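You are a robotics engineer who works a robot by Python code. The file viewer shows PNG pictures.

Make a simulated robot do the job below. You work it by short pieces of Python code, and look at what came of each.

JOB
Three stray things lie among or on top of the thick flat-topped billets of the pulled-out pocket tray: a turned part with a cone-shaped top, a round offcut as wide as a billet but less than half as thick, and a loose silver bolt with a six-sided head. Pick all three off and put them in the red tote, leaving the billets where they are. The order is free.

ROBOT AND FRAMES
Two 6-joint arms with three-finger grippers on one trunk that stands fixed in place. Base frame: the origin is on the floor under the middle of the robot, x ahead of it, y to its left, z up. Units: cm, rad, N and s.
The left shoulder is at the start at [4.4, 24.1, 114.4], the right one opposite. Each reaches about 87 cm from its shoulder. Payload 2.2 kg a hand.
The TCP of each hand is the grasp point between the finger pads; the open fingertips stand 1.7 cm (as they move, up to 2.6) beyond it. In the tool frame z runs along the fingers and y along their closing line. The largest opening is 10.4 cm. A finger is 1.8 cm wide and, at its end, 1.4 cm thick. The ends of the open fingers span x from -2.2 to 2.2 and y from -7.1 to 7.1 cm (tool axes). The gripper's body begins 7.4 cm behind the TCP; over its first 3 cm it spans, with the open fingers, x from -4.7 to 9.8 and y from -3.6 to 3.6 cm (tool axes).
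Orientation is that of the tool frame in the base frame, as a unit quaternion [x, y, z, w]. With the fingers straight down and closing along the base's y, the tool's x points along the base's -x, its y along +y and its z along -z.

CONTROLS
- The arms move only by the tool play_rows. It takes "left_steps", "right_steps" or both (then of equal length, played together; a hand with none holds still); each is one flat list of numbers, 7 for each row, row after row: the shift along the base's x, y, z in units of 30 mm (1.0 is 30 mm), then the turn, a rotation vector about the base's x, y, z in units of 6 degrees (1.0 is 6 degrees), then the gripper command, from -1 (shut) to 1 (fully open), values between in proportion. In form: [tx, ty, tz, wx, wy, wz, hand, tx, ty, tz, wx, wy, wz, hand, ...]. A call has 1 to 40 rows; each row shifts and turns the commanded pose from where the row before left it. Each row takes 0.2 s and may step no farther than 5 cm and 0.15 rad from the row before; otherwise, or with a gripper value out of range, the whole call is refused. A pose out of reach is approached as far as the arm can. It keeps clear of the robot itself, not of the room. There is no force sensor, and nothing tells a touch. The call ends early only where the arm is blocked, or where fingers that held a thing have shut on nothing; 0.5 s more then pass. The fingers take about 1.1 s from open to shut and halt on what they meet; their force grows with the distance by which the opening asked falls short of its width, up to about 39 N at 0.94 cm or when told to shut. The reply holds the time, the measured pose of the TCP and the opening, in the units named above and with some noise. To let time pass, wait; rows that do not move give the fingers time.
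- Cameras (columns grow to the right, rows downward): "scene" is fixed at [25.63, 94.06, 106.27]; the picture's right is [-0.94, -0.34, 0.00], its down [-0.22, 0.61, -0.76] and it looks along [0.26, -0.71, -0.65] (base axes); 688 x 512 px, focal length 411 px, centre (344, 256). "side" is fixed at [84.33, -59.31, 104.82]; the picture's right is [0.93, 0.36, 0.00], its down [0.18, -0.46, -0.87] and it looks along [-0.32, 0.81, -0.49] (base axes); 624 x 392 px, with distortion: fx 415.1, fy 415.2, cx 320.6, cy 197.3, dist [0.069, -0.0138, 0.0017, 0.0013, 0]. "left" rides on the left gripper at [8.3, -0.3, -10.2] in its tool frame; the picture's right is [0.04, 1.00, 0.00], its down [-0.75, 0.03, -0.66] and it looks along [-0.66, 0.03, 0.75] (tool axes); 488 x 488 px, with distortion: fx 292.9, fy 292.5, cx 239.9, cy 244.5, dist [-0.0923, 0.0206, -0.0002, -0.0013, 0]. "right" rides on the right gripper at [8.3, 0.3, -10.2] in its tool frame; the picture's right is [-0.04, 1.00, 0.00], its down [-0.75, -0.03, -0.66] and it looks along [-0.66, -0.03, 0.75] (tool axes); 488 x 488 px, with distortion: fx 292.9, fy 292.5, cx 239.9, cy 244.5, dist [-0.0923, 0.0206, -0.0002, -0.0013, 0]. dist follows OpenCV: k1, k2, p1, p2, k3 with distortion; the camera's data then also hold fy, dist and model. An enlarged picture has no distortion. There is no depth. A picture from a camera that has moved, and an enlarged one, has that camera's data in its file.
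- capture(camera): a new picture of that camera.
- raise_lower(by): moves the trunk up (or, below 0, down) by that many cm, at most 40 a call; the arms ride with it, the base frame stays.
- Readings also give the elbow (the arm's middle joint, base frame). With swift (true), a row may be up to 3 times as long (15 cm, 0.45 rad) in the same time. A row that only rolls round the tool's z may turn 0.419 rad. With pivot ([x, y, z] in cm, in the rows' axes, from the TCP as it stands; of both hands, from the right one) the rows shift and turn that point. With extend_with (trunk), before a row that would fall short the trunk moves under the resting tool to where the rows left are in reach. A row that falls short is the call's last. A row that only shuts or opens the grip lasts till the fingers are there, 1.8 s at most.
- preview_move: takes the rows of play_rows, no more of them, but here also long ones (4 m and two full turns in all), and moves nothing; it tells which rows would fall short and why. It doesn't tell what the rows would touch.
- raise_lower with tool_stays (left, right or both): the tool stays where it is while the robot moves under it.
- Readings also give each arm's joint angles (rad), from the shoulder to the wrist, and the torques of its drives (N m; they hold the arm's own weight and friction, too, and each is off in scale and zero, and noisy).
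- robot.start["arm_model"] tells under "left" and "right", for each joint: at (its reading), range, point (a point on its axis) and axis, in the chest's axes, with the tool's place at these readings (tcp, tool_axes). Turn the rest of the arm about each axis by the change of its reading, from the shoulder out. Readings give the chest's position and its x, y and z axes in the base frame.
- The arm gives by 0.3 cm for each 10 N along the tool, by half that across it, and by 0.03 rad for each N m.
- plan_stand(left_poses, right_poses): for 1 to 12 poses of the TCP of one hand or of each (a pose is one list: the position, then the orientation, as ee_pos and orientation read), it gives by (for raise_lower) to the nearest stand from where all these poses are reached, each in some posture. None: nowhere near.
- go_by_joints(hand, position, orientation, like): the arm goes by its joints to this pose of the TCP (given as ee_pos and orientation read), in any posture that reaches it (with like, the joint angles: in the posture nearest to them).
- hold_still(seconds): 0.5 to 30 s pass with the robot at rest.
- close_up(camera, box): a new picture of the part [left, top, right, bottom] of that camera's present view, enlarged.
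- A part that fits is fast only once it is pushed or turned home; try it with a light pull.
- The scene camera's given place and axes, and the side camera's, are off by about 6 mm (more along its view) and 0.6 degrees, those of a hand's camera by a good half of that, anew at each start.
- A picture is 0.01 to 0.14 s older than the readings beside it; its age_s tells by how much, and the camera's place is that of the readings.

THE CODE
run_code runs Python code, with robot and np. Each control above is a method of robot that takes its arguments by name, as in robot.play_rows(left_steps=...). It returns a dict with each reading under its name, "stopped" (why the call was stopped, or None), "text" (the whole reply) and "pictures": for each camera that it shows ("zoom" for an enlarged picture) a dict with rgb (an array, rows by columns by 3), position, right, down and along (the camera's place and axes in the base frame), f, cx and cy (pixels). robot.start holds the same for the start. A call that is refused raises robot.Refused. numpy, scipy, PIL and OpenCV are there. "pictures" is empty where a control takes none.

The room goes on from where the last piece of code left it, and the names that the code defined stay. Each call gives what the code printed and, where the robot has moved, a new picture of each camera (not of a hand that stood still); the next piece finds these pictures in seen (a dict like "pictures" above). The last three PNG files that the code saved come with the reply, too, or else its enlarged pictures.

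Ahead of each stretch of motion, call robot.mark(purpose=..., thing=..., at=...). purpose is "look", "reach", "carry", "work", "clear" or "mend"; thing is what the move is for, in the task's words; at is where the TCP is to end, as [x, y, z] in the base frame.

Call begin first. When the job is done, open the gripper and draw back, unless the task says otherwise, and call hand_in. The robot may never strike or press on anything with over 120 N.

Request:
begin()

```text
The code runs in /workdir/runs/start0.
time_s: 0.0
left_ee_pos: [29.51, 42.61, 74.69]
left_orientation: [0.001, 1.0, 0.0, 0.001]
left_width: 10.4
left_joint angles: [-0.408, 1.349, 0.0, 2.169, 1.107, -1.279, 0.609]
left_joint torques: [4.78, 15.62, 0.64, 4.14, -0.11, -0.08, 0.06]
left_elbow: [3.37, 57.79, 106.28]
right_ee_pos: [62.73, -24.14, 72.39]
right_orientation: [0.0, 1.0, 0.001, 0.0]
right_width: 10.42
right_joint angles: [0.887, 0.0, 0.0, 0.906, 0.0, -1.702, 0.0]
right_joint torques: [21.05, -0.77, -0.88, 7.0, 0.2, -0.1, -0.08]
right_elbow: [31.14, -23.98, 92.6]
trunk travel left (down, up): [-33.8, 40.4]
chest position: [2.34, 0.07, 114.59]
chest axes: [[0.9958, 0.0, -0.0915], [0.0, 1.0, -0.0002], [0.0915, 0.0002, 0.9958]]
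at 0 s; pictures: scene, right, left, side
```

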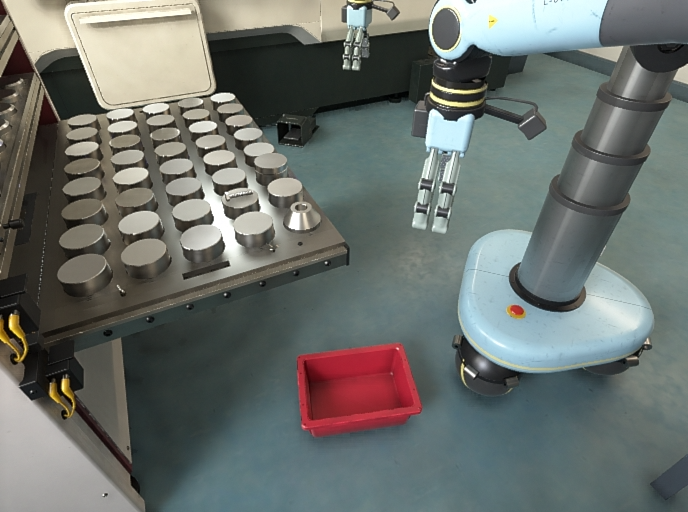

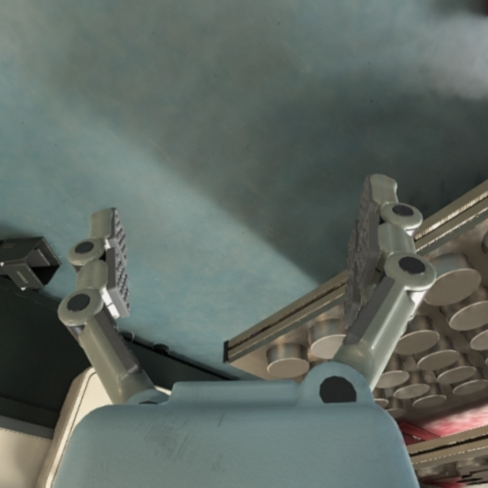

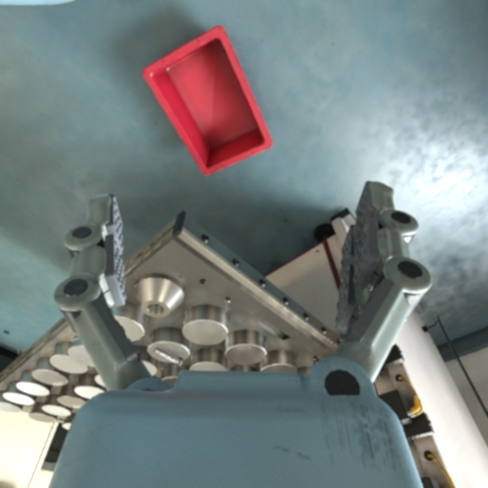

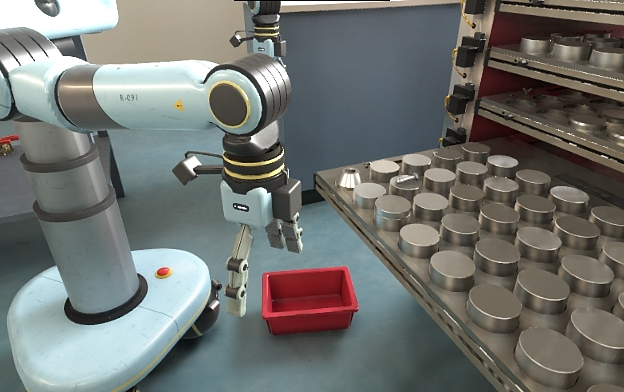

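```python
import cv2
from PIL import Image
print(robot.start.keys())
for k,v in robot.start['pictures'].items():
    print(k,{a:b for a,b in v.items() if a!='rgb'})
print(robot.start['arm_model'])
z1=robot.close_up(camera='scene',box=[200,140,340,260])
z2=robot.close_up(camera='side',box=[320,140,460,240])
z3=robot.close_up(camera='scene',box=[40,80,360,320])
print({a:b for a,b in z1['pictures']['zoom'].items() if a!='rgb'}, z1['pictures']['zoom']['rgb'].shape)
```

```text
dict_keys(['stopped', 'text', 'time_s', 'left_ee_pos', 'left_orientation', 'left_width', 'left_joint angles', 'left_joint torques', 'left_elbow', 'right_ee_pos', 'right_orientation', 'right_width', 'right_joint angles', 'right_joint torques', 'right_elbow', 'trunk travel left (down, up)', 'chest position', 'chest axes', 'pictures', 'arm_model'])
scene {'position': array([ 25.63,  94.06, 106.27]), 'right': array([-0.9411, -0.338 ,  0.    ]), 'down': array([-0.2207,  0.6146, -0.7573]), 'along': array([ 0.256 , -0.7128, -0.653 ]), 'f': 410.8, 'cx': 344.0, 'cy': 256.0, 'age_s': 0.038}
right {'position': array([ 54.49, -23.77,  82.48]), 'right': array([0.0398, 0.9992, 0.0018]), 'down': array([ 0.7541, -0.0312,  0.6561]), 'along': array([ 0.6555, -0.0247, -0.7547]), 'f': 292.9, 'cx': 239.9, 'cy': 244.5, 'fy': 292.5, 'dist': array([-0.0923,  0.0206, -0.0002, -0.0013,  0.    ]), 'model': 'radial', 'age_s': 0.047}
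left {'position': array([21.23, 42.48, 84.93]), 'right': array([-0.0396,  0.9992, -0.0015]), 'down': array([0.7547, 0.0309, 0.6554]), 'along': array([ 0.655 ,  0.0248, -0.7553]), 'f': 292.9, 'cx': 239.9, 'cy': 244.5, 'fy': 292.5, 'dist': array([-0.0923,  0.0206, -0.0002, -0.0013,  0.    ]), 'model': 'radial', 'age_s': 0.025}
side {'position': array([ 84.33, -59.31, 104.82]), 'right': array([0.9312, 0.3644, 0.    ]), 'down': array([ 0.1798, -0.4595, -0.8698]), 'along': array([-0.317 ,  0.81  , -0.4934]), 'f': 415.1, 'cx': 320.6, 'cy': 197.3, 'fy': 415.2, 'dist': array([ 0.069 , -0.0138,  0.0017,  0.0013,  0.    ]), 'model': 'radial', 'age_s': 0.038}
{'left': {'at': [-0.40823, 1.34844, 0.0, 2.16875, 1.10689, -1.27968, 0.60912], 'range': [[-1.15192, 2.96706], [-0.40143, 2.56563], [0.0, 0.0], [0.03491, 2.51327], [-2.86234, 2.86234], [-2.00713, 2.00713], [-3.00197, 3.00197]], 'point': [[1.95, 17.0, 0.02], [1.95, 24.1, 0.03], [1.05, 34.14, -2.06], [1.74, 57.58, -8.12], [11.29, 54.46, -11.48], [28.69, 42.64, -16.09], [29.19, 42.63, -21.56]], 'axis': [[0.0, -1.0, -0.0002], [0.918, 0.0001, -0.3966], [0.0, 0.0, 0.0], [-0.3868, -0.2204, -0.8954], [-0.8079, 0.5491, 0.2139], [-0.5706, -0.8196, -0.0514], [-0.091, 0.0009, 0.9958]], 'slides': [False, False, False, False, False, False, False], 'tcp': [30.62, 42.62, -37.22], 'tool_axes': [[-0.9958, 0.0009, -0.091], [0.001, 1.0, -0.0008], [0.091, -0.0009, -0.9958]]}, 'right': {'at': [0.88628, 0.0, 0.0, 0.90548, 0.0, -1.70082, 0.0], 'range': [[-1.15192, 2.96706], [-0.40143, 2.56563], [0.0, 0.0], [0.03491, 2.51327], [-2.86234, 2.86234], [-2.00713, 2.00713], [-3.00197, 3.00197]], 'point': [[1.95, -17.04, 0.02], [1.95, -24.14, 0.02], [9.93, -24.14, -6.49], [30.47, -24.13, -19.31], [41.03, -24.13, -20.06], [62.05, -24.13, -15.32], [62.55, -24.13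, -20.8]], 'axis': [[0.0, -1.0, -0.0002], [-0.632, 0.0001, -0.775], [0.0, 0.0, 0.0], [0.0, -1.0, -0.0002], [0.9756, 0.0, 0.2196], [0.0, -1.0, -0.0001], [0.0913, 0.0001, -0.9958]], 'slides': [False, False, False, False, False, False, False], 'tcp': [63.98, -24.13, -36.45], 'tool_axes': [[-0.9958, 0.0, -0.0913], [0.0, 1.0, 0.0001], [0.0913, 0.0001, -0.9958]]}}
{'position': array([ 25.63,  94.06, 106.27]), 'right': array([-0.9411, -0.338 ,  0.    ]), 'down': array([-0.2207,  0.6146, -0.7573]), 'along': array([ 0.256 , -0.7128, -0.653 ]), 'f': 1752.8, 'cx': 659.7, 'cy': 494.9, 'age_s': 0.038} (512, 688, 3)
at 0 s; pictures: 002_zoom.png, 003_zoom.png, 004_zoom.png
```

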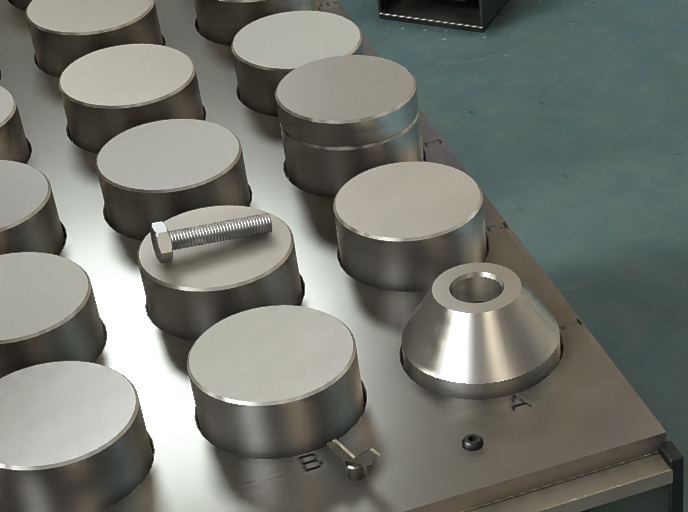

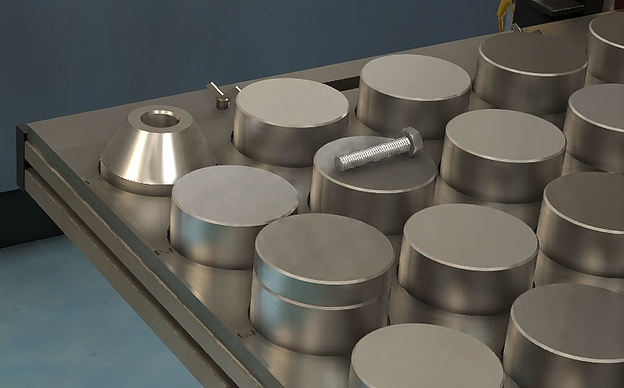

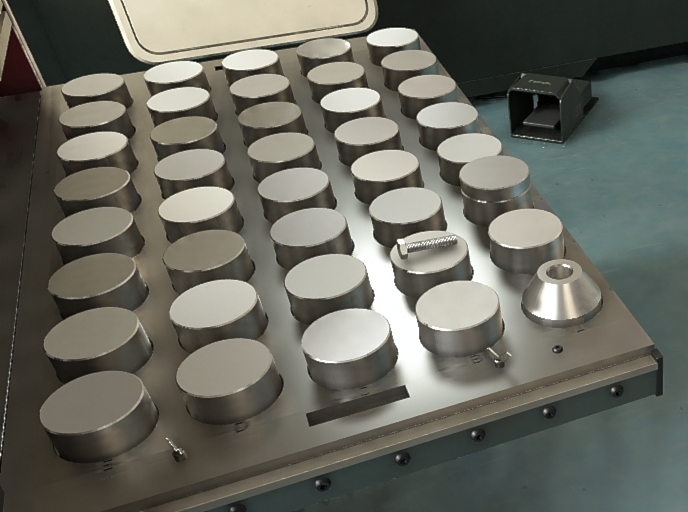

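```python
Z={}
def zoom(name,cam,box):
    r=robot.close_up(camera=cam,box=box)
    Z[name]=r['pictures']['zoom']
    Image.fromarray(Z[name]['rgb']).save(name+'.png')
    return Z[name]
Z['s1']=z1['pictures']['zoom'];Z['d1']=z2['pictures']['zoom'];Z['s0']=z3['pictures']['zoom']
zoom('s_cone','scene',[262,180,342,240])
zoom('d_cone','side',[315,155,395,205])
zoom('l_cone','left',[110,260,230,380])
for k in Z: print(k,{a:b for a,b in Z[k].items() if a!='rgb'})
```

```text
s1 {'position': array([ 25.63,  94.06, 106.27]), 'right': array([-0.9411, -0.338 ,  0.    ]), 'down': array([-0.2207,  0.6146, -0.7573]), 'along': array([ 0.256 , -0.7128, -0.653 ]), 'f': 1752.8, 'cx': 659.7, 'cy': 494.9, 'age_s': 0.038}
d1 {'position': array([ 84.33, -59.31, 104.82]), 'right': array([0.9312, 0.3644, 0.    ]), 'down': array([ 0.1798, -0.4595, -0.8698]), 'along': array([-0.317 ,  0.81  , -0.4934]), 'f': 1614.1, 'cx': 44.5, 'cy': 222.4, 'age_s': 0.038}
s0 {'position': array([ 25.63,  94.06, 106.27]), 'right': array([-0.9411, -0.338 ,  0.    ]), 'down': array([-0.2207,  0.6146, -0.7573]), 'along': array([ 0.256 , -0.7128, -0.653 ]), 'f': 876.4, 'cx': 651.2, 'cy': 375.5, 'age_s': 0.038}
s_cone {'position': array([ 25.63,  94.06, 106.27]), 'right': array([-0.9411, -0.338 ,  0.    ]), 'down': array([-0.2207,  0.6146, -0.7573]), 'along': array([ 0.256 , -0.7128, -0.653 ]), 'f': 3505.6, 'cx': 702.4, 'cy': 648.5, 'age_s': 0.038}
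d_cone {'position': array([ 84.33, -59.31, 104.82]), 'right': array([0.9312, 0.3644, 0.    ]), 'down': array([ 0.1798, -0.4595, -0.8698]), 'along': array([-0.317 ,  0.81  , -0.4934]), 'f': 3225.6, 'cx': 45.2, 'cy': 328.2, 'age_s': 0.038}
l_cone {'position': array([21.23, 42.48, 84.93]), 'right': array([-0.0396,  0.9992, -0.0015]), 'down': array([0.7547, 0.0309, 0.6554]), 'along': array([ 0.655 ,  0.0248, -0.7553]), 'f': 1141.7, 'cx': 525.4, 'cy': -60.8, 'age_s': 0.025}
at 0 s; pictures: s_cone.png, d_cone.png, l_cone.png
```

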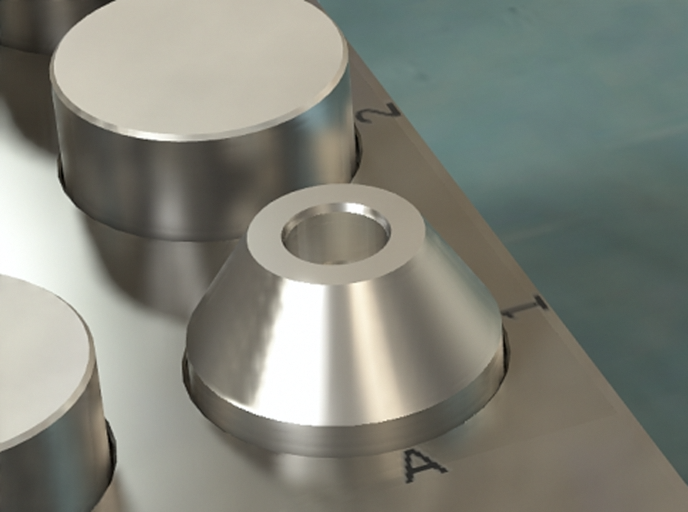

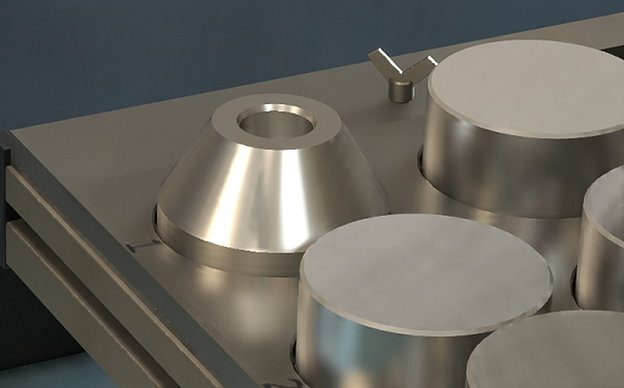

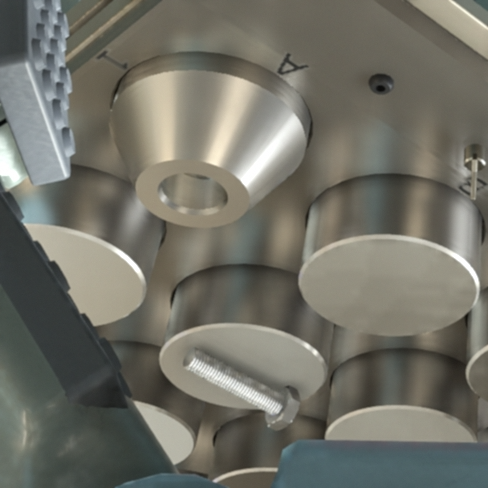

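```python
def ray(c,u,v):
    if 'dist' in c and c.get('dist') is not None:
        K=np.array([[c['f'],0,c['cx']],[0,c.get('fy',c['f']),c['cy']],[0,0,1.]])
        x,y=cv2.undistortPoints(np.array([[[u,v]]],float),K,np.array(c['dist']))[0,0]
    else:
        x,y=(u-c['cx'])/c['f'],(v-c['cy'])/c['f']
    d=np.array(c['along'])+x*np.array(c['right'])+y*np.array(c['down'])
    return np.array(c['position'],float),d/np.linalg.norm(d)
def proj(c,P):
    P=np.atleast_2d(P)-c['position']
    R=np.array([c['right'],c['down'],c['along']])
    q=np.linalg.solve(R.T,P.T).T
    x,y=q[:,0]/q[:,2],q[:,1]/q[:,2]
    if 'dist' in c:
        k1,k2,p1,p2,k3=c['dist'];r2=x*x+y*y
        s=1+k1*r2+k2*r2*r2+k3*r2**3
        x,y=x*s+2*p1*x*y+p2*(r2+2*x*x),y*s+p1*(r2+2*y*y)+2*p2*x*y
    return np.c_[c['f']*x+c['cx'],c.get('fy',c['f'])*y+c['cy']]
def tri(obs):
    A=np.zeros((3,3));b=np.zeros(3);rs=[ray(*o) for o in obs]
    for p,d in rs:
        M=np.eye(3)-np.outer(d,d);A+=M;b+=M@p
    X=np.linalg.solve(A,b)
    return X.round(2),[round(float(np.linalg.norm(np.cross(X-p,d))),2) for p,d in rs]
def onz(c,u,v,z):
    p,d=ray(c,u,v);return p+d*(z-p[2])/d[2]
print('cone top',tri([(Z['s_cone'],336,233),(Z['d_cone'],276,122),(Z['l_cone'],192,193)]))
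print('cone top',tri([(Z['s_cone'],336,233),(Z['d_cone'],276,122)]))
print('B1 top',tri([(Z['s1'],272,355),(Z['d1'],292,102),(Z['l_cone'],389,286)]))
print('A2 top',tri([(Z['s1'],409,201),(Z['d1'],235,195)]))
print('offcut top',tri([(Z['s1'],346,89),(Z['d1'],324,249)]))
print('bolt tip',tri([(Z['s1'],270,223),(Z['d1'],338,165),(Z['l_cone'],188,359)]))
print('bolt head',tri([(Z['s1'],161,242),(Z['d1'],413,142),(Z['l_cone'],284,409)]))
print('A',tri([(Z['s_cone'],424,465),(Z['l_cone'],291,66)]))
print('1',tri([(Z['s_cone'],525,307),(Z['l_cone'],111,59),(Z['d_cone'],143,245)]))
print('screw',tri([(Z['s1'],472,440),(Z['l_cone'],381,87)]))
S=robot.start['pictures']
print('tote')
print(tri([(S['scene'],298,356),(S['side'],348,267),(S['left'],206,175)]))
print(tri([(S['scene'],402,343),(S['side'],263,273),(S['left'],142,72)]))
for a in [(298,356),(402,343),(422,411),(302,430)]:
    print(onz(S['scene'],*a,12))
for a in [(348,267),(263,273),(262,317),(359,309)]:
    print(onz(S['side'],*a,12))
for a in [(206,175),(142,72),(222,25),(272,145)]:
    print(onz(S['left'],*a,12))
```

```text
cone top (array([57.12, 31.3 , 59.  ]), [0.37, 0.2, 0.23])
cone top (array([57.21, 31.21, 59.12]), [0.26, 0.26])
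B1 top (array([64.2 , 38.45, 58.28]), [0.39, 0.24, 0.21])
A2 top (array([64.2 , 24.29, 58.45]), [0.28, 0.28])
offcut top (array([71.16, 17.29, 60.08]), [0.38, 0.38])
bolt tip (array([69.29, 29.37, 58.94]), [0.39, 0.27, 0.16])
bolt head (array([73.08, 33.32, 59.33]), [0.38, 0.21, 0.23])
A (array([53.83, 34.72, 55.39]), [0.19, 0.19])
1 (array([53.75, 27.98, 55.46]), [0.35, 0.25, 0.16])
screw (array([54.8 , 38.11, 55.47]), [0.19, 0.19])
tote
(array([55.7 , 38.17, 21.16]), [2.61, 1.24, 2.76])
(array([32.7 , 25.95, 21.74]), [2.28, 0.98, 2.05])
[60.26651529 34.9161853  12.        ]
[34.48324762 21.00202593 12.        ]
[25.03120834 39.32190059 12.        ]
[50.67829198 53.60116828 12.        ]
[51.54645665 50.67352187 12.        ]
[25.45092647 37.05582759 12.        ]
[34.77956048 19.16815329 12.        ]
[60.86357969 32.8636661  12.        ]
[59.55996435 34.57412932 12.        ]
[34.17248322 20.9717526  12.        ]
[24.77810023 38.87149715 12.        ]
[50.28144941 51.78377579 12.        ]
at 0 s; pictures: none, as the robot has not moved
```

```python
zoom('s_grip','scene',[380,130,500,240])
zoom('d_grip','side',[190,200,340,325])
zoom('s_hand','scene',[370,0,600,240])
q=[0,1,0,0]
for ps in ([[57.1,31.3,57.5]+q],[[71.2,17.3,61]+q],[[71.2,31.3,60]+q],[[35,33,5]+q],[[71.2,31.3,60]+q,[71.2,17.3,61]+q,[71.2,31.3,70]+q,[57.1,31.3,57.5]+q,[35,33,5]+q,[35,33,68]+q]):
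    r=robot.plan_stand(left_poses=ps);print(r['text'])
print(tri([(S['scene'],347,244),(S['side'],315,173),(S['left'],180,232)]))
```

```text
by: -10.0
by: None
by: None
by: -30.0
by: None
(array([45.92, 35.06, 54.85]), [0.62, 0.23, 0.53])
at 0 s; pictures: scene, side, s_grip.png, d_grip.png, s_hand.png
```

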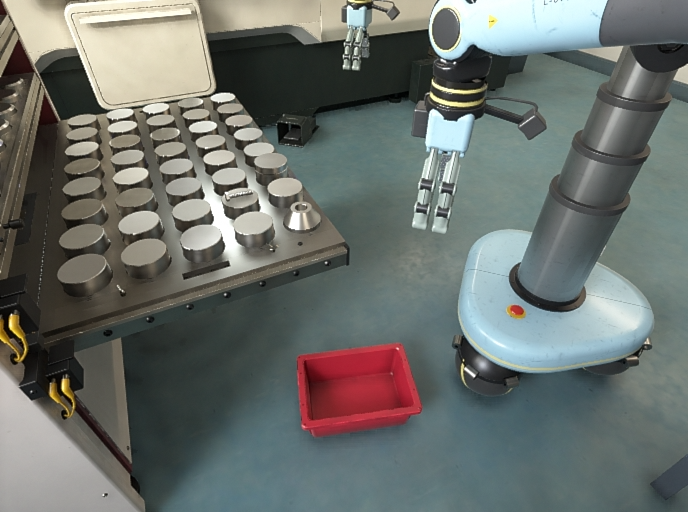

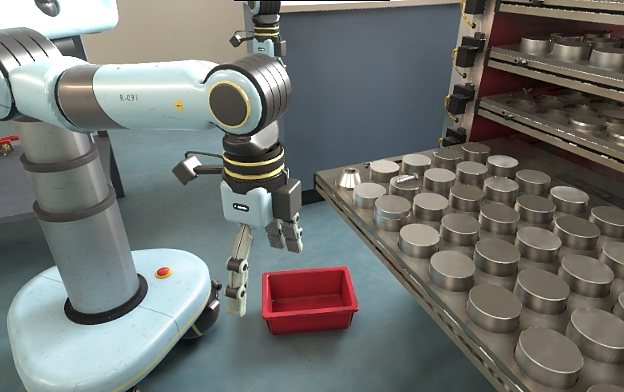

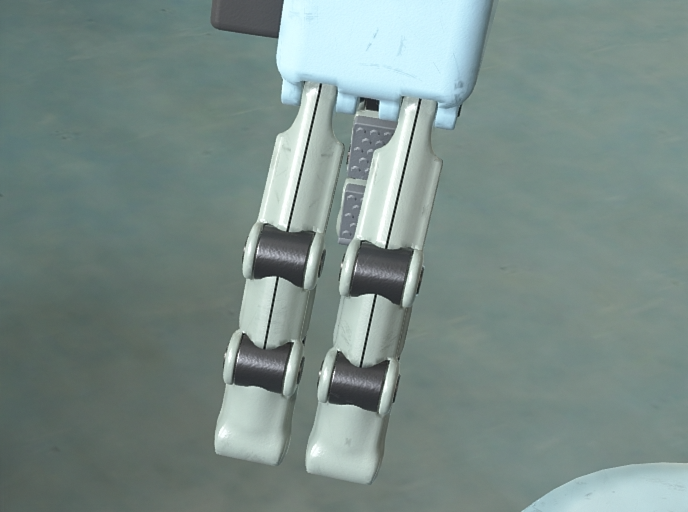

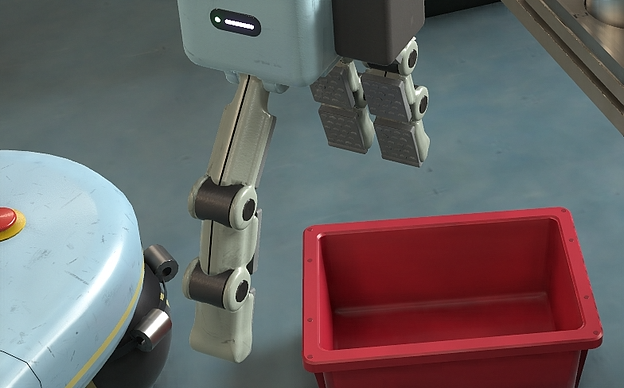

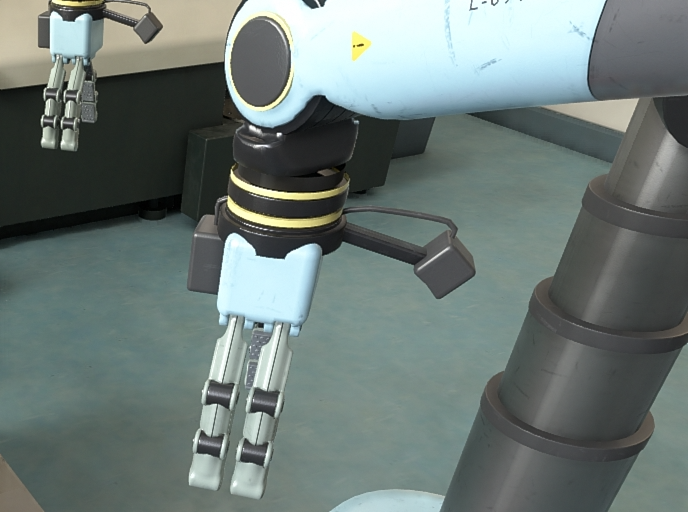

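```python
from scipy.spatial.transform import Rotation as Rot, Slerp
from scipy.optimize import least_squares
R0=Rot.from_quat([0,1,0,0])
def ori(yaw=0,tilt=0,tdir=None):
    # yaw about z; then lean so that the fingers point outward along azimuth tdir
    if tdir is None: tdir=yaw
    a=np.radians(tdir)
    return Rot.from_rotvec(np.radians(tilt)*np.array([np.sin(a),-np.cos(a),0]))*Rot.from_euler('z',yaw,degrees=True)*R0
print(ori(0,15).as_matrix().round(2))
def stand(p,R):
    return robot.plan_stand(left_poses=[list(map(float,p))+list(map(float,R.as_quat()))])['by']
for t in (3,6,9,12,15,20):
    print(t,stand([71.2,17.3,61],ori(0,t)),stand([71.2,31.3,60.5],ori(0,t)),stand([71.2,31.3,60.5],ori(45,t,5)),stand([71.2,31.3,60.5],ori(45,t)))
for t in (0,10,20):
    print(t,[(x,stand([x,33,4],ori(15,t))) for x in (34,36,38,40,42,44,46,48)])
```

```text
[[-0.97  0.    0.26]
 [ 0.    1.    0.  ]
 [-0.26  0.   -0.97]]
3 -20.0 -20.0 -20.0 -20.0
6 -20.0 -20.0 -20.0 -20.0
9 -20.0 -20.0 -20.0 -20.0
12 -20.0 -20.0 -20.0 -20.0
15 -20.0 -30.0 -30.0 -20.0
20 -30.0 -30.0 -30.0 -30.0
0 [(34, -30.0), (36, None), (38, None), (40, None), (42, None), (44, None), (46, None), (48, None)]
10 [(34, -30.0), (36, -30.0), (38, None), (40, None), (42, None), (44, None), (46, None), (48, None)]
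20 [(34, -30.0), (36, -30.0), (38, -30.0), (40, None), (42, None), (44, None), (46, None), (48, None)]
at 0 s; pictures: scene, side
```

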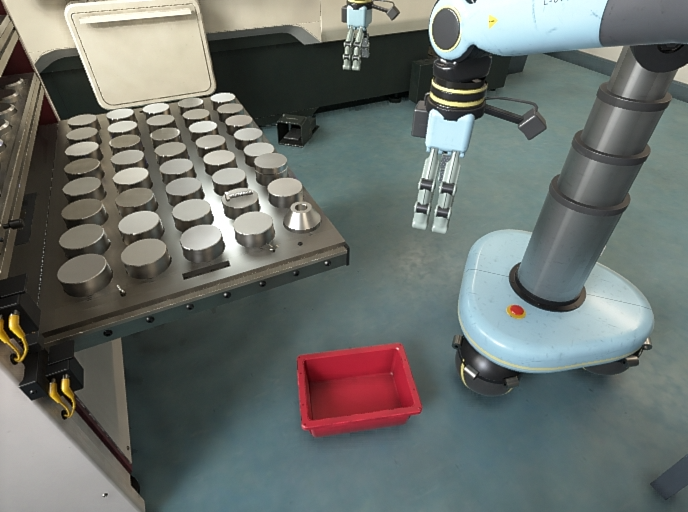

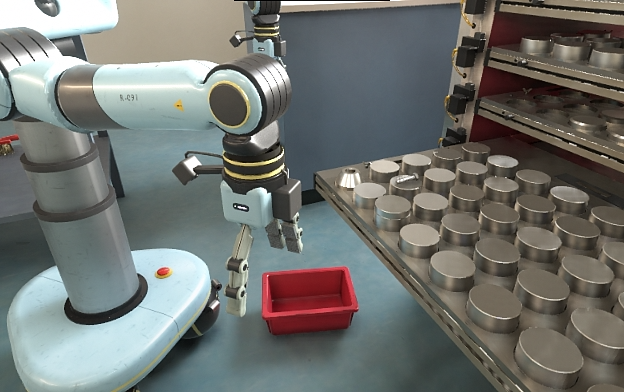

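```python
zoom('s_tote','scene',[285,330,435,445])
zoom('d_tote','side',[245,258,375,342])
zoom('l_tote','left',[125,15,290,180])
```

```text
at 0 s; pictures: s_tote.png, d_tote.png, l_tote.png
```

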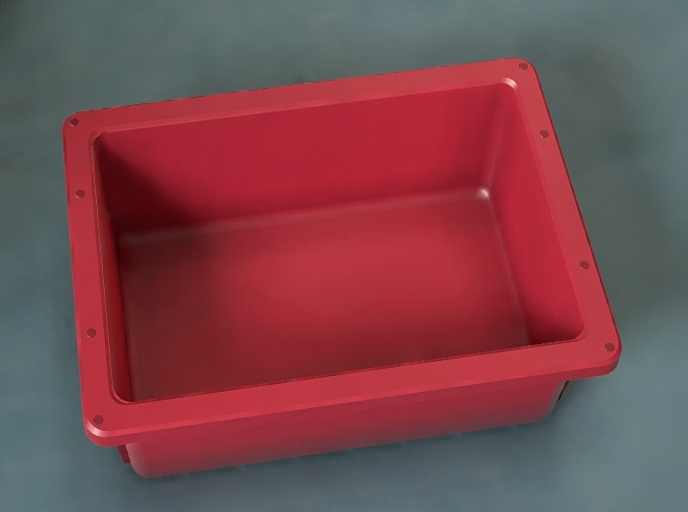

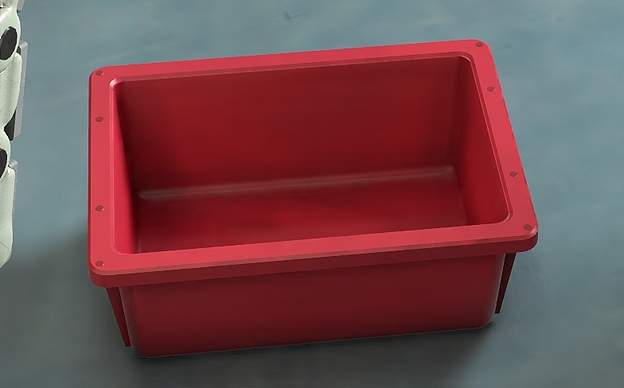

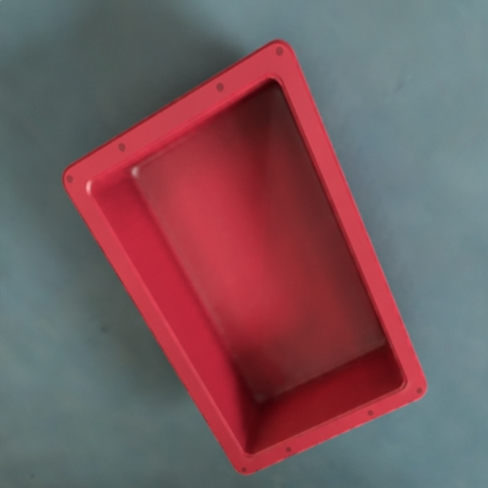

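```python
CAMOF={'s':'scene','d':'side','l':'left'}
def corr(c,x):
    # x: 3 shift (camera axes, cm), 3 turn (camera axes, deg)
    M=np.array([c['right'],c['down'],c['along']]).T
    U,_,Vt=np.linalg.svd(M);M=U@Vt
    M2=M@Rot.from_rotvec(np.radians(x[3:])).as_matrix()
    d=dict(c);d['position']=np.array(c['position'])+M@x[:3];d['right'],d['down'],d['along']=M2.T
    return d
OBS={
'nr':[('s_tote',523,66),('d_tote',99,264),('l_tote',69,179)],
'nl':[('s_tote',610,347),('d_tote',99,73),('l_tote',279,51)],
'fr':[('s_tote',74,121),('d_tote',528,227),('l_tote',244,470)],
'fl':[('s_tote',98,420),('d_tote',479,44),('l_tote',419,391)],
'h1':[('s_tote',544,134),('d_tote',100,208),('l_tote',122,147)],
'h2':[('s_tote',585,265),('d_tote',99,119),('l_tote',220,87)],
'h3':[('s_tote',80,194),('d_tote',513,174),('l_tote',288,450)],
'h4':[('s_tote',91,332),('d_tote',491,89),('l_tote',371,413)],
'cone':[('s_cone',336,232.5),('d_cone',276,121.5),('l_cone',192,193.5)],
'B1':[('s1',272,354),('d1',292,101.5),('l_cone',389,286)],
'A2':[('s1',409,200),('d1',235,194.5)],
'off':[('s1',346,88),('d1',324,247)],
'btip':[('s1',270,223),('d1',338,165),('l_cone',188,359)],
'bhead':[('s1',161,242),('d1',413,142),('l_cone',284,409)],
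'A':[('s_cone',424,465),('l_cone',291,66)],
'1':[('s_cone',525,307),('l_cone',111,59),('d_cone',143,245)],
'screw':[('s1',472,440),('l_cone',381,87)],
'floor_nr':[('s_tote',484,193),('l_tote',135,172)],
}
def bundle(verbose=True):
    global X,PT
    names=list(OBS)
    x0=np.r_[np.zeros(18),np.concatenate([tri([(Z[n],u,v) for n,u,v in OBS[k]])[0] for k in names])]
    def res(x):
        cx={'s':x[:6],'d':x[6:12],'l':x[12:18]}
        r=[x[:6]/np.array([.4,.4,.7,.4,.4,.4]),x[6:12]/np.array([.4,.4,.7,.4,.4,.4]),x[12:18]/np.array([.22,.22,.35,.22,.22,.22])]
        cc={}
        for i,k in enumerate(names):
            P=x[18+3*i:21+3*i]
            for n,u,v in OBS[k]:
                if n not in cc: cc[n]=corr(Z[n],cx[n[0]])
                c=cc[n];dist=np.linalg.norm(P-c['position'])
                sg=np.hypot(1.0,c['f']*(np.hypot(0.03/dist,0.001) if n[0]=='l' else 0.0003))
                r.append((proj(c,P)[0]-[u,v])/sg)
        return np.concatenate(r)
    s=least_squares(res,x0)
    x=s.x;X={'s':x[:6],'d':x[6:12],'l':x[12:18]}
    C=np.sqrt(np.diag(np.linalg.inv(s.jac.T@s.jac)))
    PT={k:x[18+3*i:21+3*i] for i,k in enumerate(names)}
    if verbose:
        print('rms',np.sqrt(np.mean(s.fun[18:]**2)),{k:v.round(2) for k,v in X.items()})
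        for i,k in enumerate(names): print(k,PT[k].round(2),C[18+3*i:21+3*i].round(2))
bundle()
def C(n): return corr(Z[n],X[n[0]])
def circ(c,r,n=120):
    t=np.linspace(0,2*np.pi,n,endpoint=False);return np.array(c)+r*np.c_[np.cos(t),np.sin(t),0*t]
def fitc(obs,c0,r0,free='xyzr'):
    def un(x):
        v=dict(zip('xyzr',list(c0)+[r0]));v.update(zip(free,x));return v
    def res(x):
        v=un(x);o=[]
        for n,pts in obs:
            c=C(n)
            for u,w in pts:
                P=onz(c,u,w,v['z']);o.append(np.hypot(P[0]-v['x'],P[1]-v['y'])-v['r'])
        return o
    v0=dict(zip('xyzr',list(c0)+[r0]))
    s=least_squares(res,[v0[k] for k in free]);return {k:round(float(a),2) for k,a in un(s.x).items()},np.round(s.fun,2)
print('cone top',fitc([('s_cone',[(247,236),(426,229),(336,183),(336,283)])],PT['cone'],2,'r'))
print('cone shoulder',fitc([('s_cone',[(186,340),(502,330),(340,426),(250,411),(450,399)]),('d_cone',[(157,205),(280,252),(200,239)])],PT['cone']-[0,0,3],3.6,'zr'))
print('cone pocket',fitc([('s_cone',[(182,368),(510,350),(340,457),(250,441)]),('d_cone',[(152,220),(280,277)])],PT['cone']-[0,0,3.6],3.6,'zr'))
print('A2',fitc([('s_cone',[(50,70),(349,55),(190,141)])],PT['A2'],3.6,'zr'))
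print('off seam',fitc([('s1',[(280,120),(420,110),(350,147)]),('d1',[(253,275),(325,309)])],PT['off']-[0,0,1.6],3.6,'zr'))
```

```text
rms 0.2975888446987023 {'s': array([-0.12,  0.14,  0.38, -0.19,  0.24,  0.24]), 'd': array([-0.08, -0.08, -0.17, -0.12,  0.13,  0.  ]), 'l': array([ 0.  ,  0.01, -0.07,  0.04,  0.2 , -0.12])}
nr [34.56 21.2  10.49] [0.33 0.32 0.56]
nl [25.51 38.29 10.45] [0.33 0.3  0.58]
fr [59.82 34.58 10.57] [0.37 0.31 0.57]
fl [50.76 51.67 10.49] [0.36 0.32 0.59]
h1 [32.16 25.8  10.49] [0.33 0.31 0.57]
h2 [27.89 33.77 10.48] [0.33 0.3  0.58]
h3 [57.37 39.15 10.5 ] [0.37 0.31 0.57]
h4 [53.17 47.12 10.5 ] [0.36 0.31 0.58]
cone [57.06 31.46 58.83] [0.28 0.24 0.3 ]
B1 [64.16 38.59 58.12] [0.31 0.25 0.31]
A2 [64.04 24.46 58.17] [0.3  0.27 0.3 ]
off [70.96 17.48 59.82] [0.31 0.29 0.3 ]
btip [69.22 29.51 58.73] [0.32 0.26 0.31]
bhead [73.01 33.44 59.14] [0.33 0.26 0.31]
A [53.52 34.99 55.39] [0.28 0.25 0.31]
1 [53.69 28.14 55.25] [0.27 0.25 0.31]
screw [54.48 38.36 55.49] [0.28 0.24 0.31]
floor_nr [35.5  24.51  0.54] [0.36 0.38 0.76]
cone top ({'x': 57.06, 'y': 31.46, 'z': 58.83, 'r': 2.11}, array([-0.  ,  0.02,  0.04, -0.05]))
cone shoulder ({'x': 57.06, 'y': 31.46, 'z': 56.03, 'r': 3.85}, array([-0.04, -0.02,  0.03, -0.02,  0.07,  0.04, -0.06,  0.01]))
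cone pocket ({'x': 57.06, 'y': 31.46, 'z': 55.23, 'r': 3.99}, array([ 0.  ,  0.  ,  0.03, -0.03, -0.  , -0.01]))
A2 ({'x': 64.04, 'y': 24.46, 'z': 58.13, 'r': 3.83}, array([ 0.01, -0.01,  0.  ]))
off seam ({'x': 70.96, 'y': 17.48, 'z': 58.3, 'r': 3.87}, array([-0.05,  0.  , -0.11,  0.06,  0.11]))
at 0 s; pictures: none, as the robot has not moved
```

```python
AM=robot.start['arm_model']['left']
AT=np.array(AM['at']);RG=np.array(AM['range']);PTS=np.array(AM['point']);AX=np.array(AM['axis'])
CH0=np.array(robot.start['chest position']);CA0=np.array(robot.start['chest axes']).T
IDX=[0,1,3,4,5,6]
def fk(q,ch=CH0,ca=CA0):
    R=np.eye(3);t=np.zeros(3);P={}
    for i in IDX:
        P[i]=ch+ca@(R@PTS[i]+t)
        Ri=Rot.from_rotvec(AX[i]/np.linalg.norm(AX[i])*(q[i]-AT[i])).as_matrix()
        t=R@(PTS[i]-Ri@PTS[i])+t;R=R@Ri
    return ch+ca@(R@np.array(AM['tcp'])+t),Rot.from_matrix(ca@R@np.array(AM['tool_axes']).T),P
p,R,P=fk(AT);print(p,R.as_quat(),P)
def ik(p,R,by=0,q0=None,ch=None,ca=CA0):
    if ch is None: ch=CH0+[0,0,by]
    q0=np.array([.6,.2,0,1.,.2,-1.5,0]) if q0 is None else np.array(q0)
    def f(x):
        q=np.zeros(7);q[IDX]=x;a,b,_=fk(q,ch,ca);return np.r_[a-p,20*(b*R.inv()).as_rotvec()]
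    s=least_squares(f,q0[IDX]);q=np.zeros(7);q[IDX]=s.x
    m=min(min(q[i]-RG[i,0],RG[i,1]-q[i]) for i in IDX)
    return q,round(float(np.linalg.norm(s.fun)),2),round(float(m),2),fk(q,ch,ca)[2][3].round(1)
np.set_printoptions(precision=2,suppress=True,linewidth=160)
for by in (0,-5,-10,-15,-20,-33.8):
    print('by',by)
    for nm,p,R in [('cone',[57.06,31.46,57.7],ori(0)),('above',[57.06,31.46,63],ori(0)),('out',[44,24,62],ori(0)),('out2',[37,28,62],ori(15)),('off8',[70.7,17.5,61],ori(0,8)),('off14',[70.7,17.5,61],ori(0,14)),('offout',[56,13,63],ori(0,14))]:
        print('  ',nm,*ik(np.array(p),R,by))
TC=np.array([42.66,36.43,0]);TU=np.array([.8837,.468,0]);TV=np.array([-.468,.8837,0])
def tote(u,v,z): return TC+u*TU+v*TV+[0,0,z]
for u,t,z in [(-7.2,0,4),(-5,0,3),(0,10,3),(1.3,10,3),(1.3,15,3),(1.3,20,3)]:
    print(u,t,tote(u,0,z),*ik(tote(u,0,z),ori(28,t),-33.8))
r=robot.preview_move(left_steps=[(57-29.5)/3,(31.5-42.6)/3,(63-74.7)/3,0,0,0,.7, 0,0,-5.3/3,0,0,0,.7]);print(r['text'])
zoom('l_f1','left',[40,170,180,330]);zoom('l_f2','left',[300,160,460,340]);zoom('d_f','side',[262,208,312,258])
```

```text
[29.425766 42.682556 74.71607 ] [ 4.51111593e-04  9.99999718e-01 -5.46837385e-04 -2.48911895e-04] {0: array([  4.28364 ,  17.070004, 114.428091]), 1: array([  4.284555,  24.170006, 114.436629]), 3: array([  3.329712,  57.648376, 106.333378]), 4: array([ 12.532162,  54.527704, 102.114289]), 5: array([29.437267, 42.706782, 95.933915]), 6: array([29.434662, 42.695688, 90.441141])}
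by 0
   cone [ 0.73  0.12  0.    0.71  0.1  -1.35 -0.09] 0.0 0.52 [27.  28.3 88.8]
   above [ 0.67  0.13  0.    0.97  0.11 -1.56 -0.08] 0.0 0.45 [25.5 28.7 87.7]
   out [ 0.24 -0.    0.    1.59 -0.   -1.74 -0.  ] 0.0 0.27 [12.3 24.  80.9]
   out2 [ 0.03  0.13  0.    1.82  0.13 -1.76  0.29] 0.0 0.25 [ 5.3 28.6 80.3]
   off8 [ 1.08 -0.09  0.    0.18 -0.07 -0.91  0.1 ] 4.09 0.15 [34.5 21.  98.1]
   off14 [ 1.06 -0.09  0.    0.18 -0.09 -0.83  0.12] 2.85 0.15 [34.2 20.9 97.7]
   offout [ 0.46 -0.24  0.    1.26 -0.24 -1.39  0.07] 0.0 0.16 [19.2 16.  84.5]
by -5
   cone [ 0.68  0.13  0.    0.96  0.11 -1.55 -0.08] 0.0 0.46 [25.6 28.7 82.7]
   above [ 0.67  0.15  0.    1.14  0.12 -1.72 -0.06] 0.0 0.29 [25.4 29.1 82.6]
   out [ 0.26 -0.01  0.    1.73 -0.01 -1.89 -0.  ] 0.0 0.11 [13.  24.  76.1]
   out2 [ 0.06  0.15  0.    1.95  0.16 -1.91  0.32] 0.0 0.09 [ 6.2 29.3 75.4]
   off8 [ 1.15 -0.1   0.    0.18 -0.06 -1.03  0.1 ] 2.38 0.15 [35.6 20.9 95.4]
   off14 [ 1.14 -0.1   0.    0.18 -0.08 -0.96  0.12] 1.05 0.15 [35.4 20.8 95. ]
   offout [ 0.47 -0.26  0.    1.4  -0.26 -1.54  0.04] 0.0 0.14 [19.3 15.2 79.8]
by -10
   cone [ 0.67  0.14  0.    1.13  0.12 -1.71 -0.06] 0.0 0.3 [25.3 29.1 77.6]
   above [ 0.69  0.16  0.    1.26  0.13 -1.86 -0.05] 0.0 0.15 [25.9 29.5 78.1]
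   out [ 0.3  -0.01  0.    1.83 -0.01 -2.04 -0.  ] 0.0 -0.04 [14.4 24.  71.5]
   out2 [ 0.11  0.17  0.    2.06  0.2  -2.07  0.36] 0.0 -0.06 [ 7.8 30.1 70.7]
   off8 [ 1.23 -0.1   0.    0.18 -0.06 -1.15  0.1 ] 0.99 0.15 [36.6 20.8 92.8]
   off14 [ 1.09 -0.1   0.    0.44 -0.08 -1.2   0.1 ] 0.0 0.3 [34.7 20.6 88.6]
   offout [ 0.5  -0.29  0.    1.51 -0.29 -1.68  0.02] 0.0 0.11 [20.1 14.4 75.4]
by -15
   cone [ 0.69  0.16  0.    1.25  0.13 -1.85 -0.05] 0.0 0.16 [25.8 29.5 73.1]
   above [ 0.73  0.17  0.    1.35  0.14 -1.99 -0.04] 0.0 0.02 [26.9 29.8 74.1]
   out [ 0.36 -0.01  0.    1.92 -0.01 -2.19 -0.  ] 0.0 -0.19 [16.5 23.9 67.2]
   out2 [ 0.18  0.2   0.    2.15  0.25 -2.23  0.4 ] 0.0 -0.22 [10.3 30.9 66.2]
   off8 [ 1.24 -0.1   0.    0.31 -0.06 -1.33  0.1 ] 0.0 0.28 [36.7 20.7 88.4]
   off14 [ 1.05 -0.11  0.    0.69 -0.08 -1.4   0.09] 0.0 0.29 [33.9 20.4 82.2]
   offout [ 0.55 -0.31  0.    1.6  -0.31 -1.81 -0.01] 0.0 0.09 [21.4 13.7 71.5]
by -20
   cone [ 0.73  0.16  0.    1.34  0.14 -1.98 -0.04] 0.0 0.03 [26.9 29.8 69. ]
   above [ 0.79  0.17  0.    1.41  0.15 -2.11 -0.03] 0.0 -0.1 [28.4 30.1 70.5]
   out [ 0.45 -0.01  0.    1.98 -0.01 -2.34 -0.  ] 0.0 -0.33 [19.1 23.9 63.3]
   out2 [ 0.28  0.22  0.    2.22  0.32 -2.39  0.46] 0.0 -0.38 [13.5 31.7 62.1]
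   off8 [ 1.19 -0.11  0.    0.58 -0.06 -1.54  0.09] 0.0 0.29 [36.1 20.5 81.6]
   off14 [ 1.06 -0.11  0.    0.82 -0.09 -1.55  0.08] 0.0 0.29 [34.1 20.2 77.6]
   offout [ 0.62 -0.33  0.    1.66 -0.34 -1.93 -0.03] 0.0 0.07 [23.2 13.1 67.9]
by -33.8
   cone [ 0.93  0.18  0.    1.46  0.16 -2.29 -0.03] 0.0 -0.29 [31.3 30.3 60.2]
   above [ 1.03  0.18  0.    1.45  0.15 -2.39 -0.03] 0.0 -0.38 [33.3 30.3 63.1]
   out [ 0.76 -0.01  0.    2.04 -0.01 -2.71 -0.01] 0.0 -0.71 [28.  23.9 55.7]
   out2 [ 0.66  0.24  0.    2.28  0.65 -2.8   0.75] 0.0 -0.79 [24.7 32.5 54.2]
   off8 [ 1.33 -0.11  0.    0.73 -0.05 -1.83  0.09] 0.0 0.17 [37.5 20.4 72.4]
   off14 [ 1.23 -0.12  0.    0.94 -0.08 -1.83  0.07] 0.0 0.18 [36.4 20.  69. ]
   offout [ 0.88 -0.35  0.    1.71 -0.38 -2.25 -0.06] 0.0 -0.24 [29.4 12.6 60.1]
-7.2 0 [36.3  33.06  4.  ] [ 0.31  0.14  0.    0.63  0.19 -0.86  0.34] 0.0 0.55 [14.5 29.1 48.1]
-5 0 [38.24 34.09  3.  ] [ 0.54  0.15  0.    0.18  0.22 -0.64  0.24] 0.27 0.15 [21.8 29.3 51.4]
0 10 [42.66 36.43  3.  ] [ 0.55  0.16  0.    0.18  0.14 -0.47  0.31] 1.18 0.15 [22.  29.5 51.6]
1.3 10 [43.81 37.04  3.  ] [ 0.56  0.16  0.    0.18  0.15 -0.47  0.3 ] 1.83 0.15 [22.3 29.7 51.8]
1.3 15 [43.81 37.04  3.  ] [ 0.54  0.15  0.    0.18  0.07 -0.38  0.38] 1.28 0.15 [21.8 29.4 51.4]
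1.3 20 [43.81 37.04  3.  ] [ 0.52  0.14  0.    0.18 -0.07 -0.29  0.51] 0.89 0.15 [21.2 29.  51. ]
every row is in reach
at 0 s; pictures: scene, side, l_f1.png, l_f2.png, d_f.png
```

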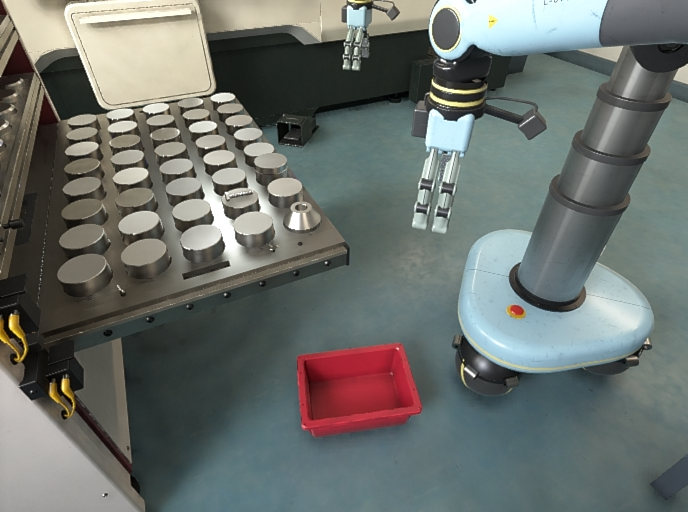

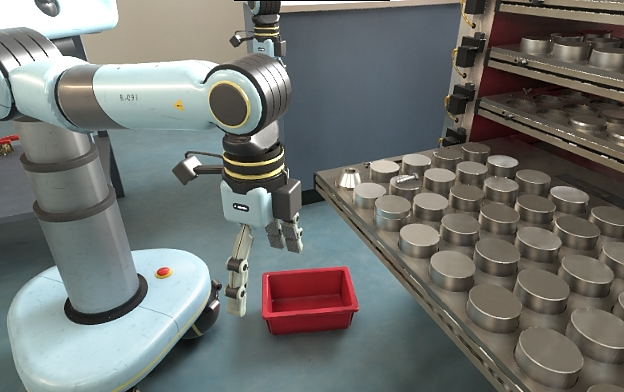

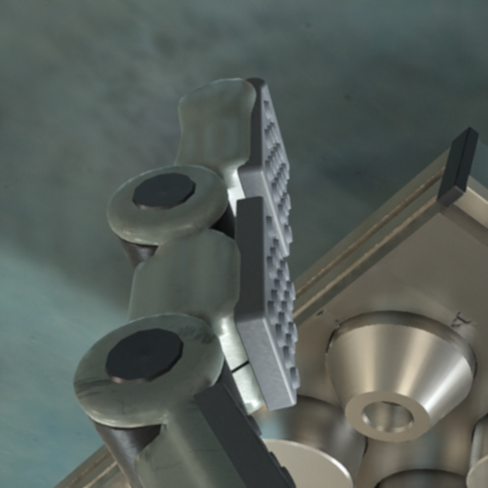

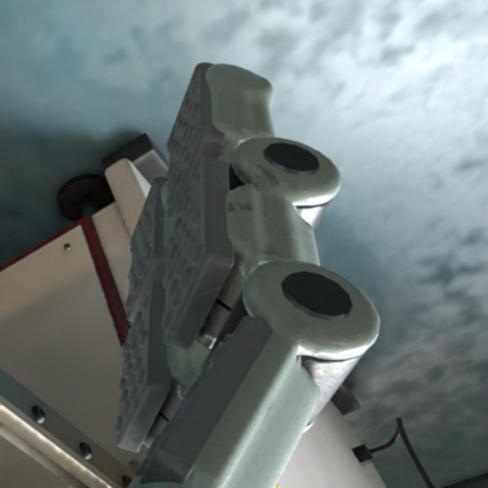

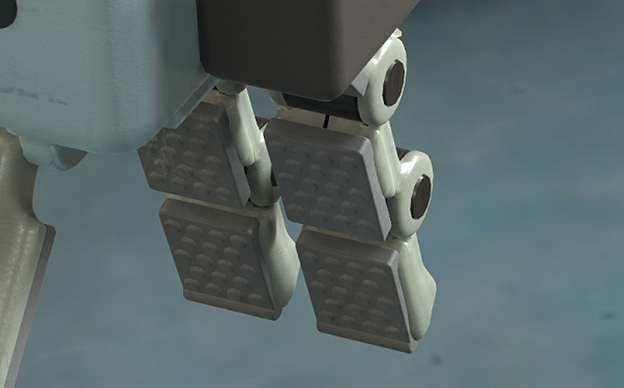

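```python
from scipy.interpolate import BSpline
ST=robot.start
CMD={'p':np.array(ST['left_ee_pos'],float),'R':Rot.from_quat(ST['left_orientation']),'w':10.4}
def g(w): return float(np.clip(w/5.2-1,-1,1))
def mkpath(wps,vmax=3.5,wmax=0.11,ramp=3):
    # wps: list of (p,R,w) control points; quadratic B-spline through first and last
    cp=[np.r_[CMD['p'],0,0,0,CMD['w']]]+[np.r_[p,(R*CMD['R'].inv()).as_rotvec(),w] for p,R,w in wps]
    cp=np.array(cp);n=len(cp);k=min(2,n-1)
    t=np.r_[[0]*k,np.linspace(0,1,n-k+1),[1]*k]
    D=BSpline(t,cp,k)(np.linspace(0,1,600))
    d=np.diff(D,axis=0)
    s=np.r_[0,np.cumsum(np.maximum(np.linalg.norm(d[:,:3],axis=1)/vmax,np.linalg.norm(d[:,3:6],axis=1)/wmax)+1e-9)]
    N=1
    while True:
        v=np.array([min(1,(i+1)/(ramp+.5),(N-i)/(ramp+1)) for i in range(N)])
        if v.sum()>=s[-1]: break
        N+=1
    ss=np.cumsum(v)/v.sum()*s[-1]
    Q=np.array([np.interp(ss,s,D[:,j]) for j in range(7)]).T
    return [(q[:3],Rot.from_rotvec(q[3:6])*CMD['R'],q[6]) for q in Q]
def rows(path):
    p,R=CMD['p'],CMD['R'];o=[]
    for p2,R2,w in path:
        o+=list((p2-p)/3)+list(np.degrees((R2*R.inv()).as_rotvec())/6)+[g(w)];p,R=p2,R2
    return [float(a) for a in o]
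def show(r):
    global ST;ST=r
    print('t',r['time_s'],'stopped',r['stopped'],'\n pos',r['left_ee_pos'],'cmd',CMD['p'],'dR(deg)',np.degrees((Rot.from_quat(r['left_orientation'])*CMD['R'].inv()).as_rotvec()),'w',r['left_width'],'\n q',r['left_joint angles'],'tq',r['left_joint torques'],'\n chest',r['chest position'],r['chest axes'][2],r['trunk travel left (down, up)'],'right',r['right_ee_pos'])
def play(path,**kw):
    r=robot.play_rows(left_steps=rows(path),**kw)
    CMD['p'],CMD['R'],CMD['w']=np.array(path[-1][0]),path[-1][1],path[-1][2]
    show(r);return r
def prev(path): 
    t=robot.preview_move(left_steps=rows(path))['text'];print(len(path),'rows:',t);return t
tgt=np.array([57.06,31.46,63.0])
path=mkpath([([52,33,70],R0,9.0),(tgt,R0,8.8)])
if 'every row' in prev(path):
    robot.mark(purpose='reach',thing='turned part with a cone-shaped top',at=[57.06,31.46,57.7])
    play(path)
    zoom('l_c2','left',[130,50,350,270])
    zoom('s_c2','scene',[252,160,352,240]);zoom('d_c2','side',[305,135,405,200])
```

```text
13 rows: every row is in reach
t 3.1 stopped None 
 pos [57.05, 31.52, 62.89] cmd [57.06 31.46 63.  ] dR(deg) [-0.34  0.34 -0.11] w 8.79 
 q [0.674, 0.138, 0.0, 0.97, 0.12, -1.562, -0.08] tq [13.69, 3.59, 0.71, 11.35, -0.06, 0.07, 0.08] 
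 chest [2.35, 0.05, 114.59] [0.0915, 0.0, 0.9958] [-33.8, 40.4] right [62.72, -24.16, 72.4]
at 3 s; pictures: scene, left, side, l_c2.png, s_c2.png, d_c2.png
```

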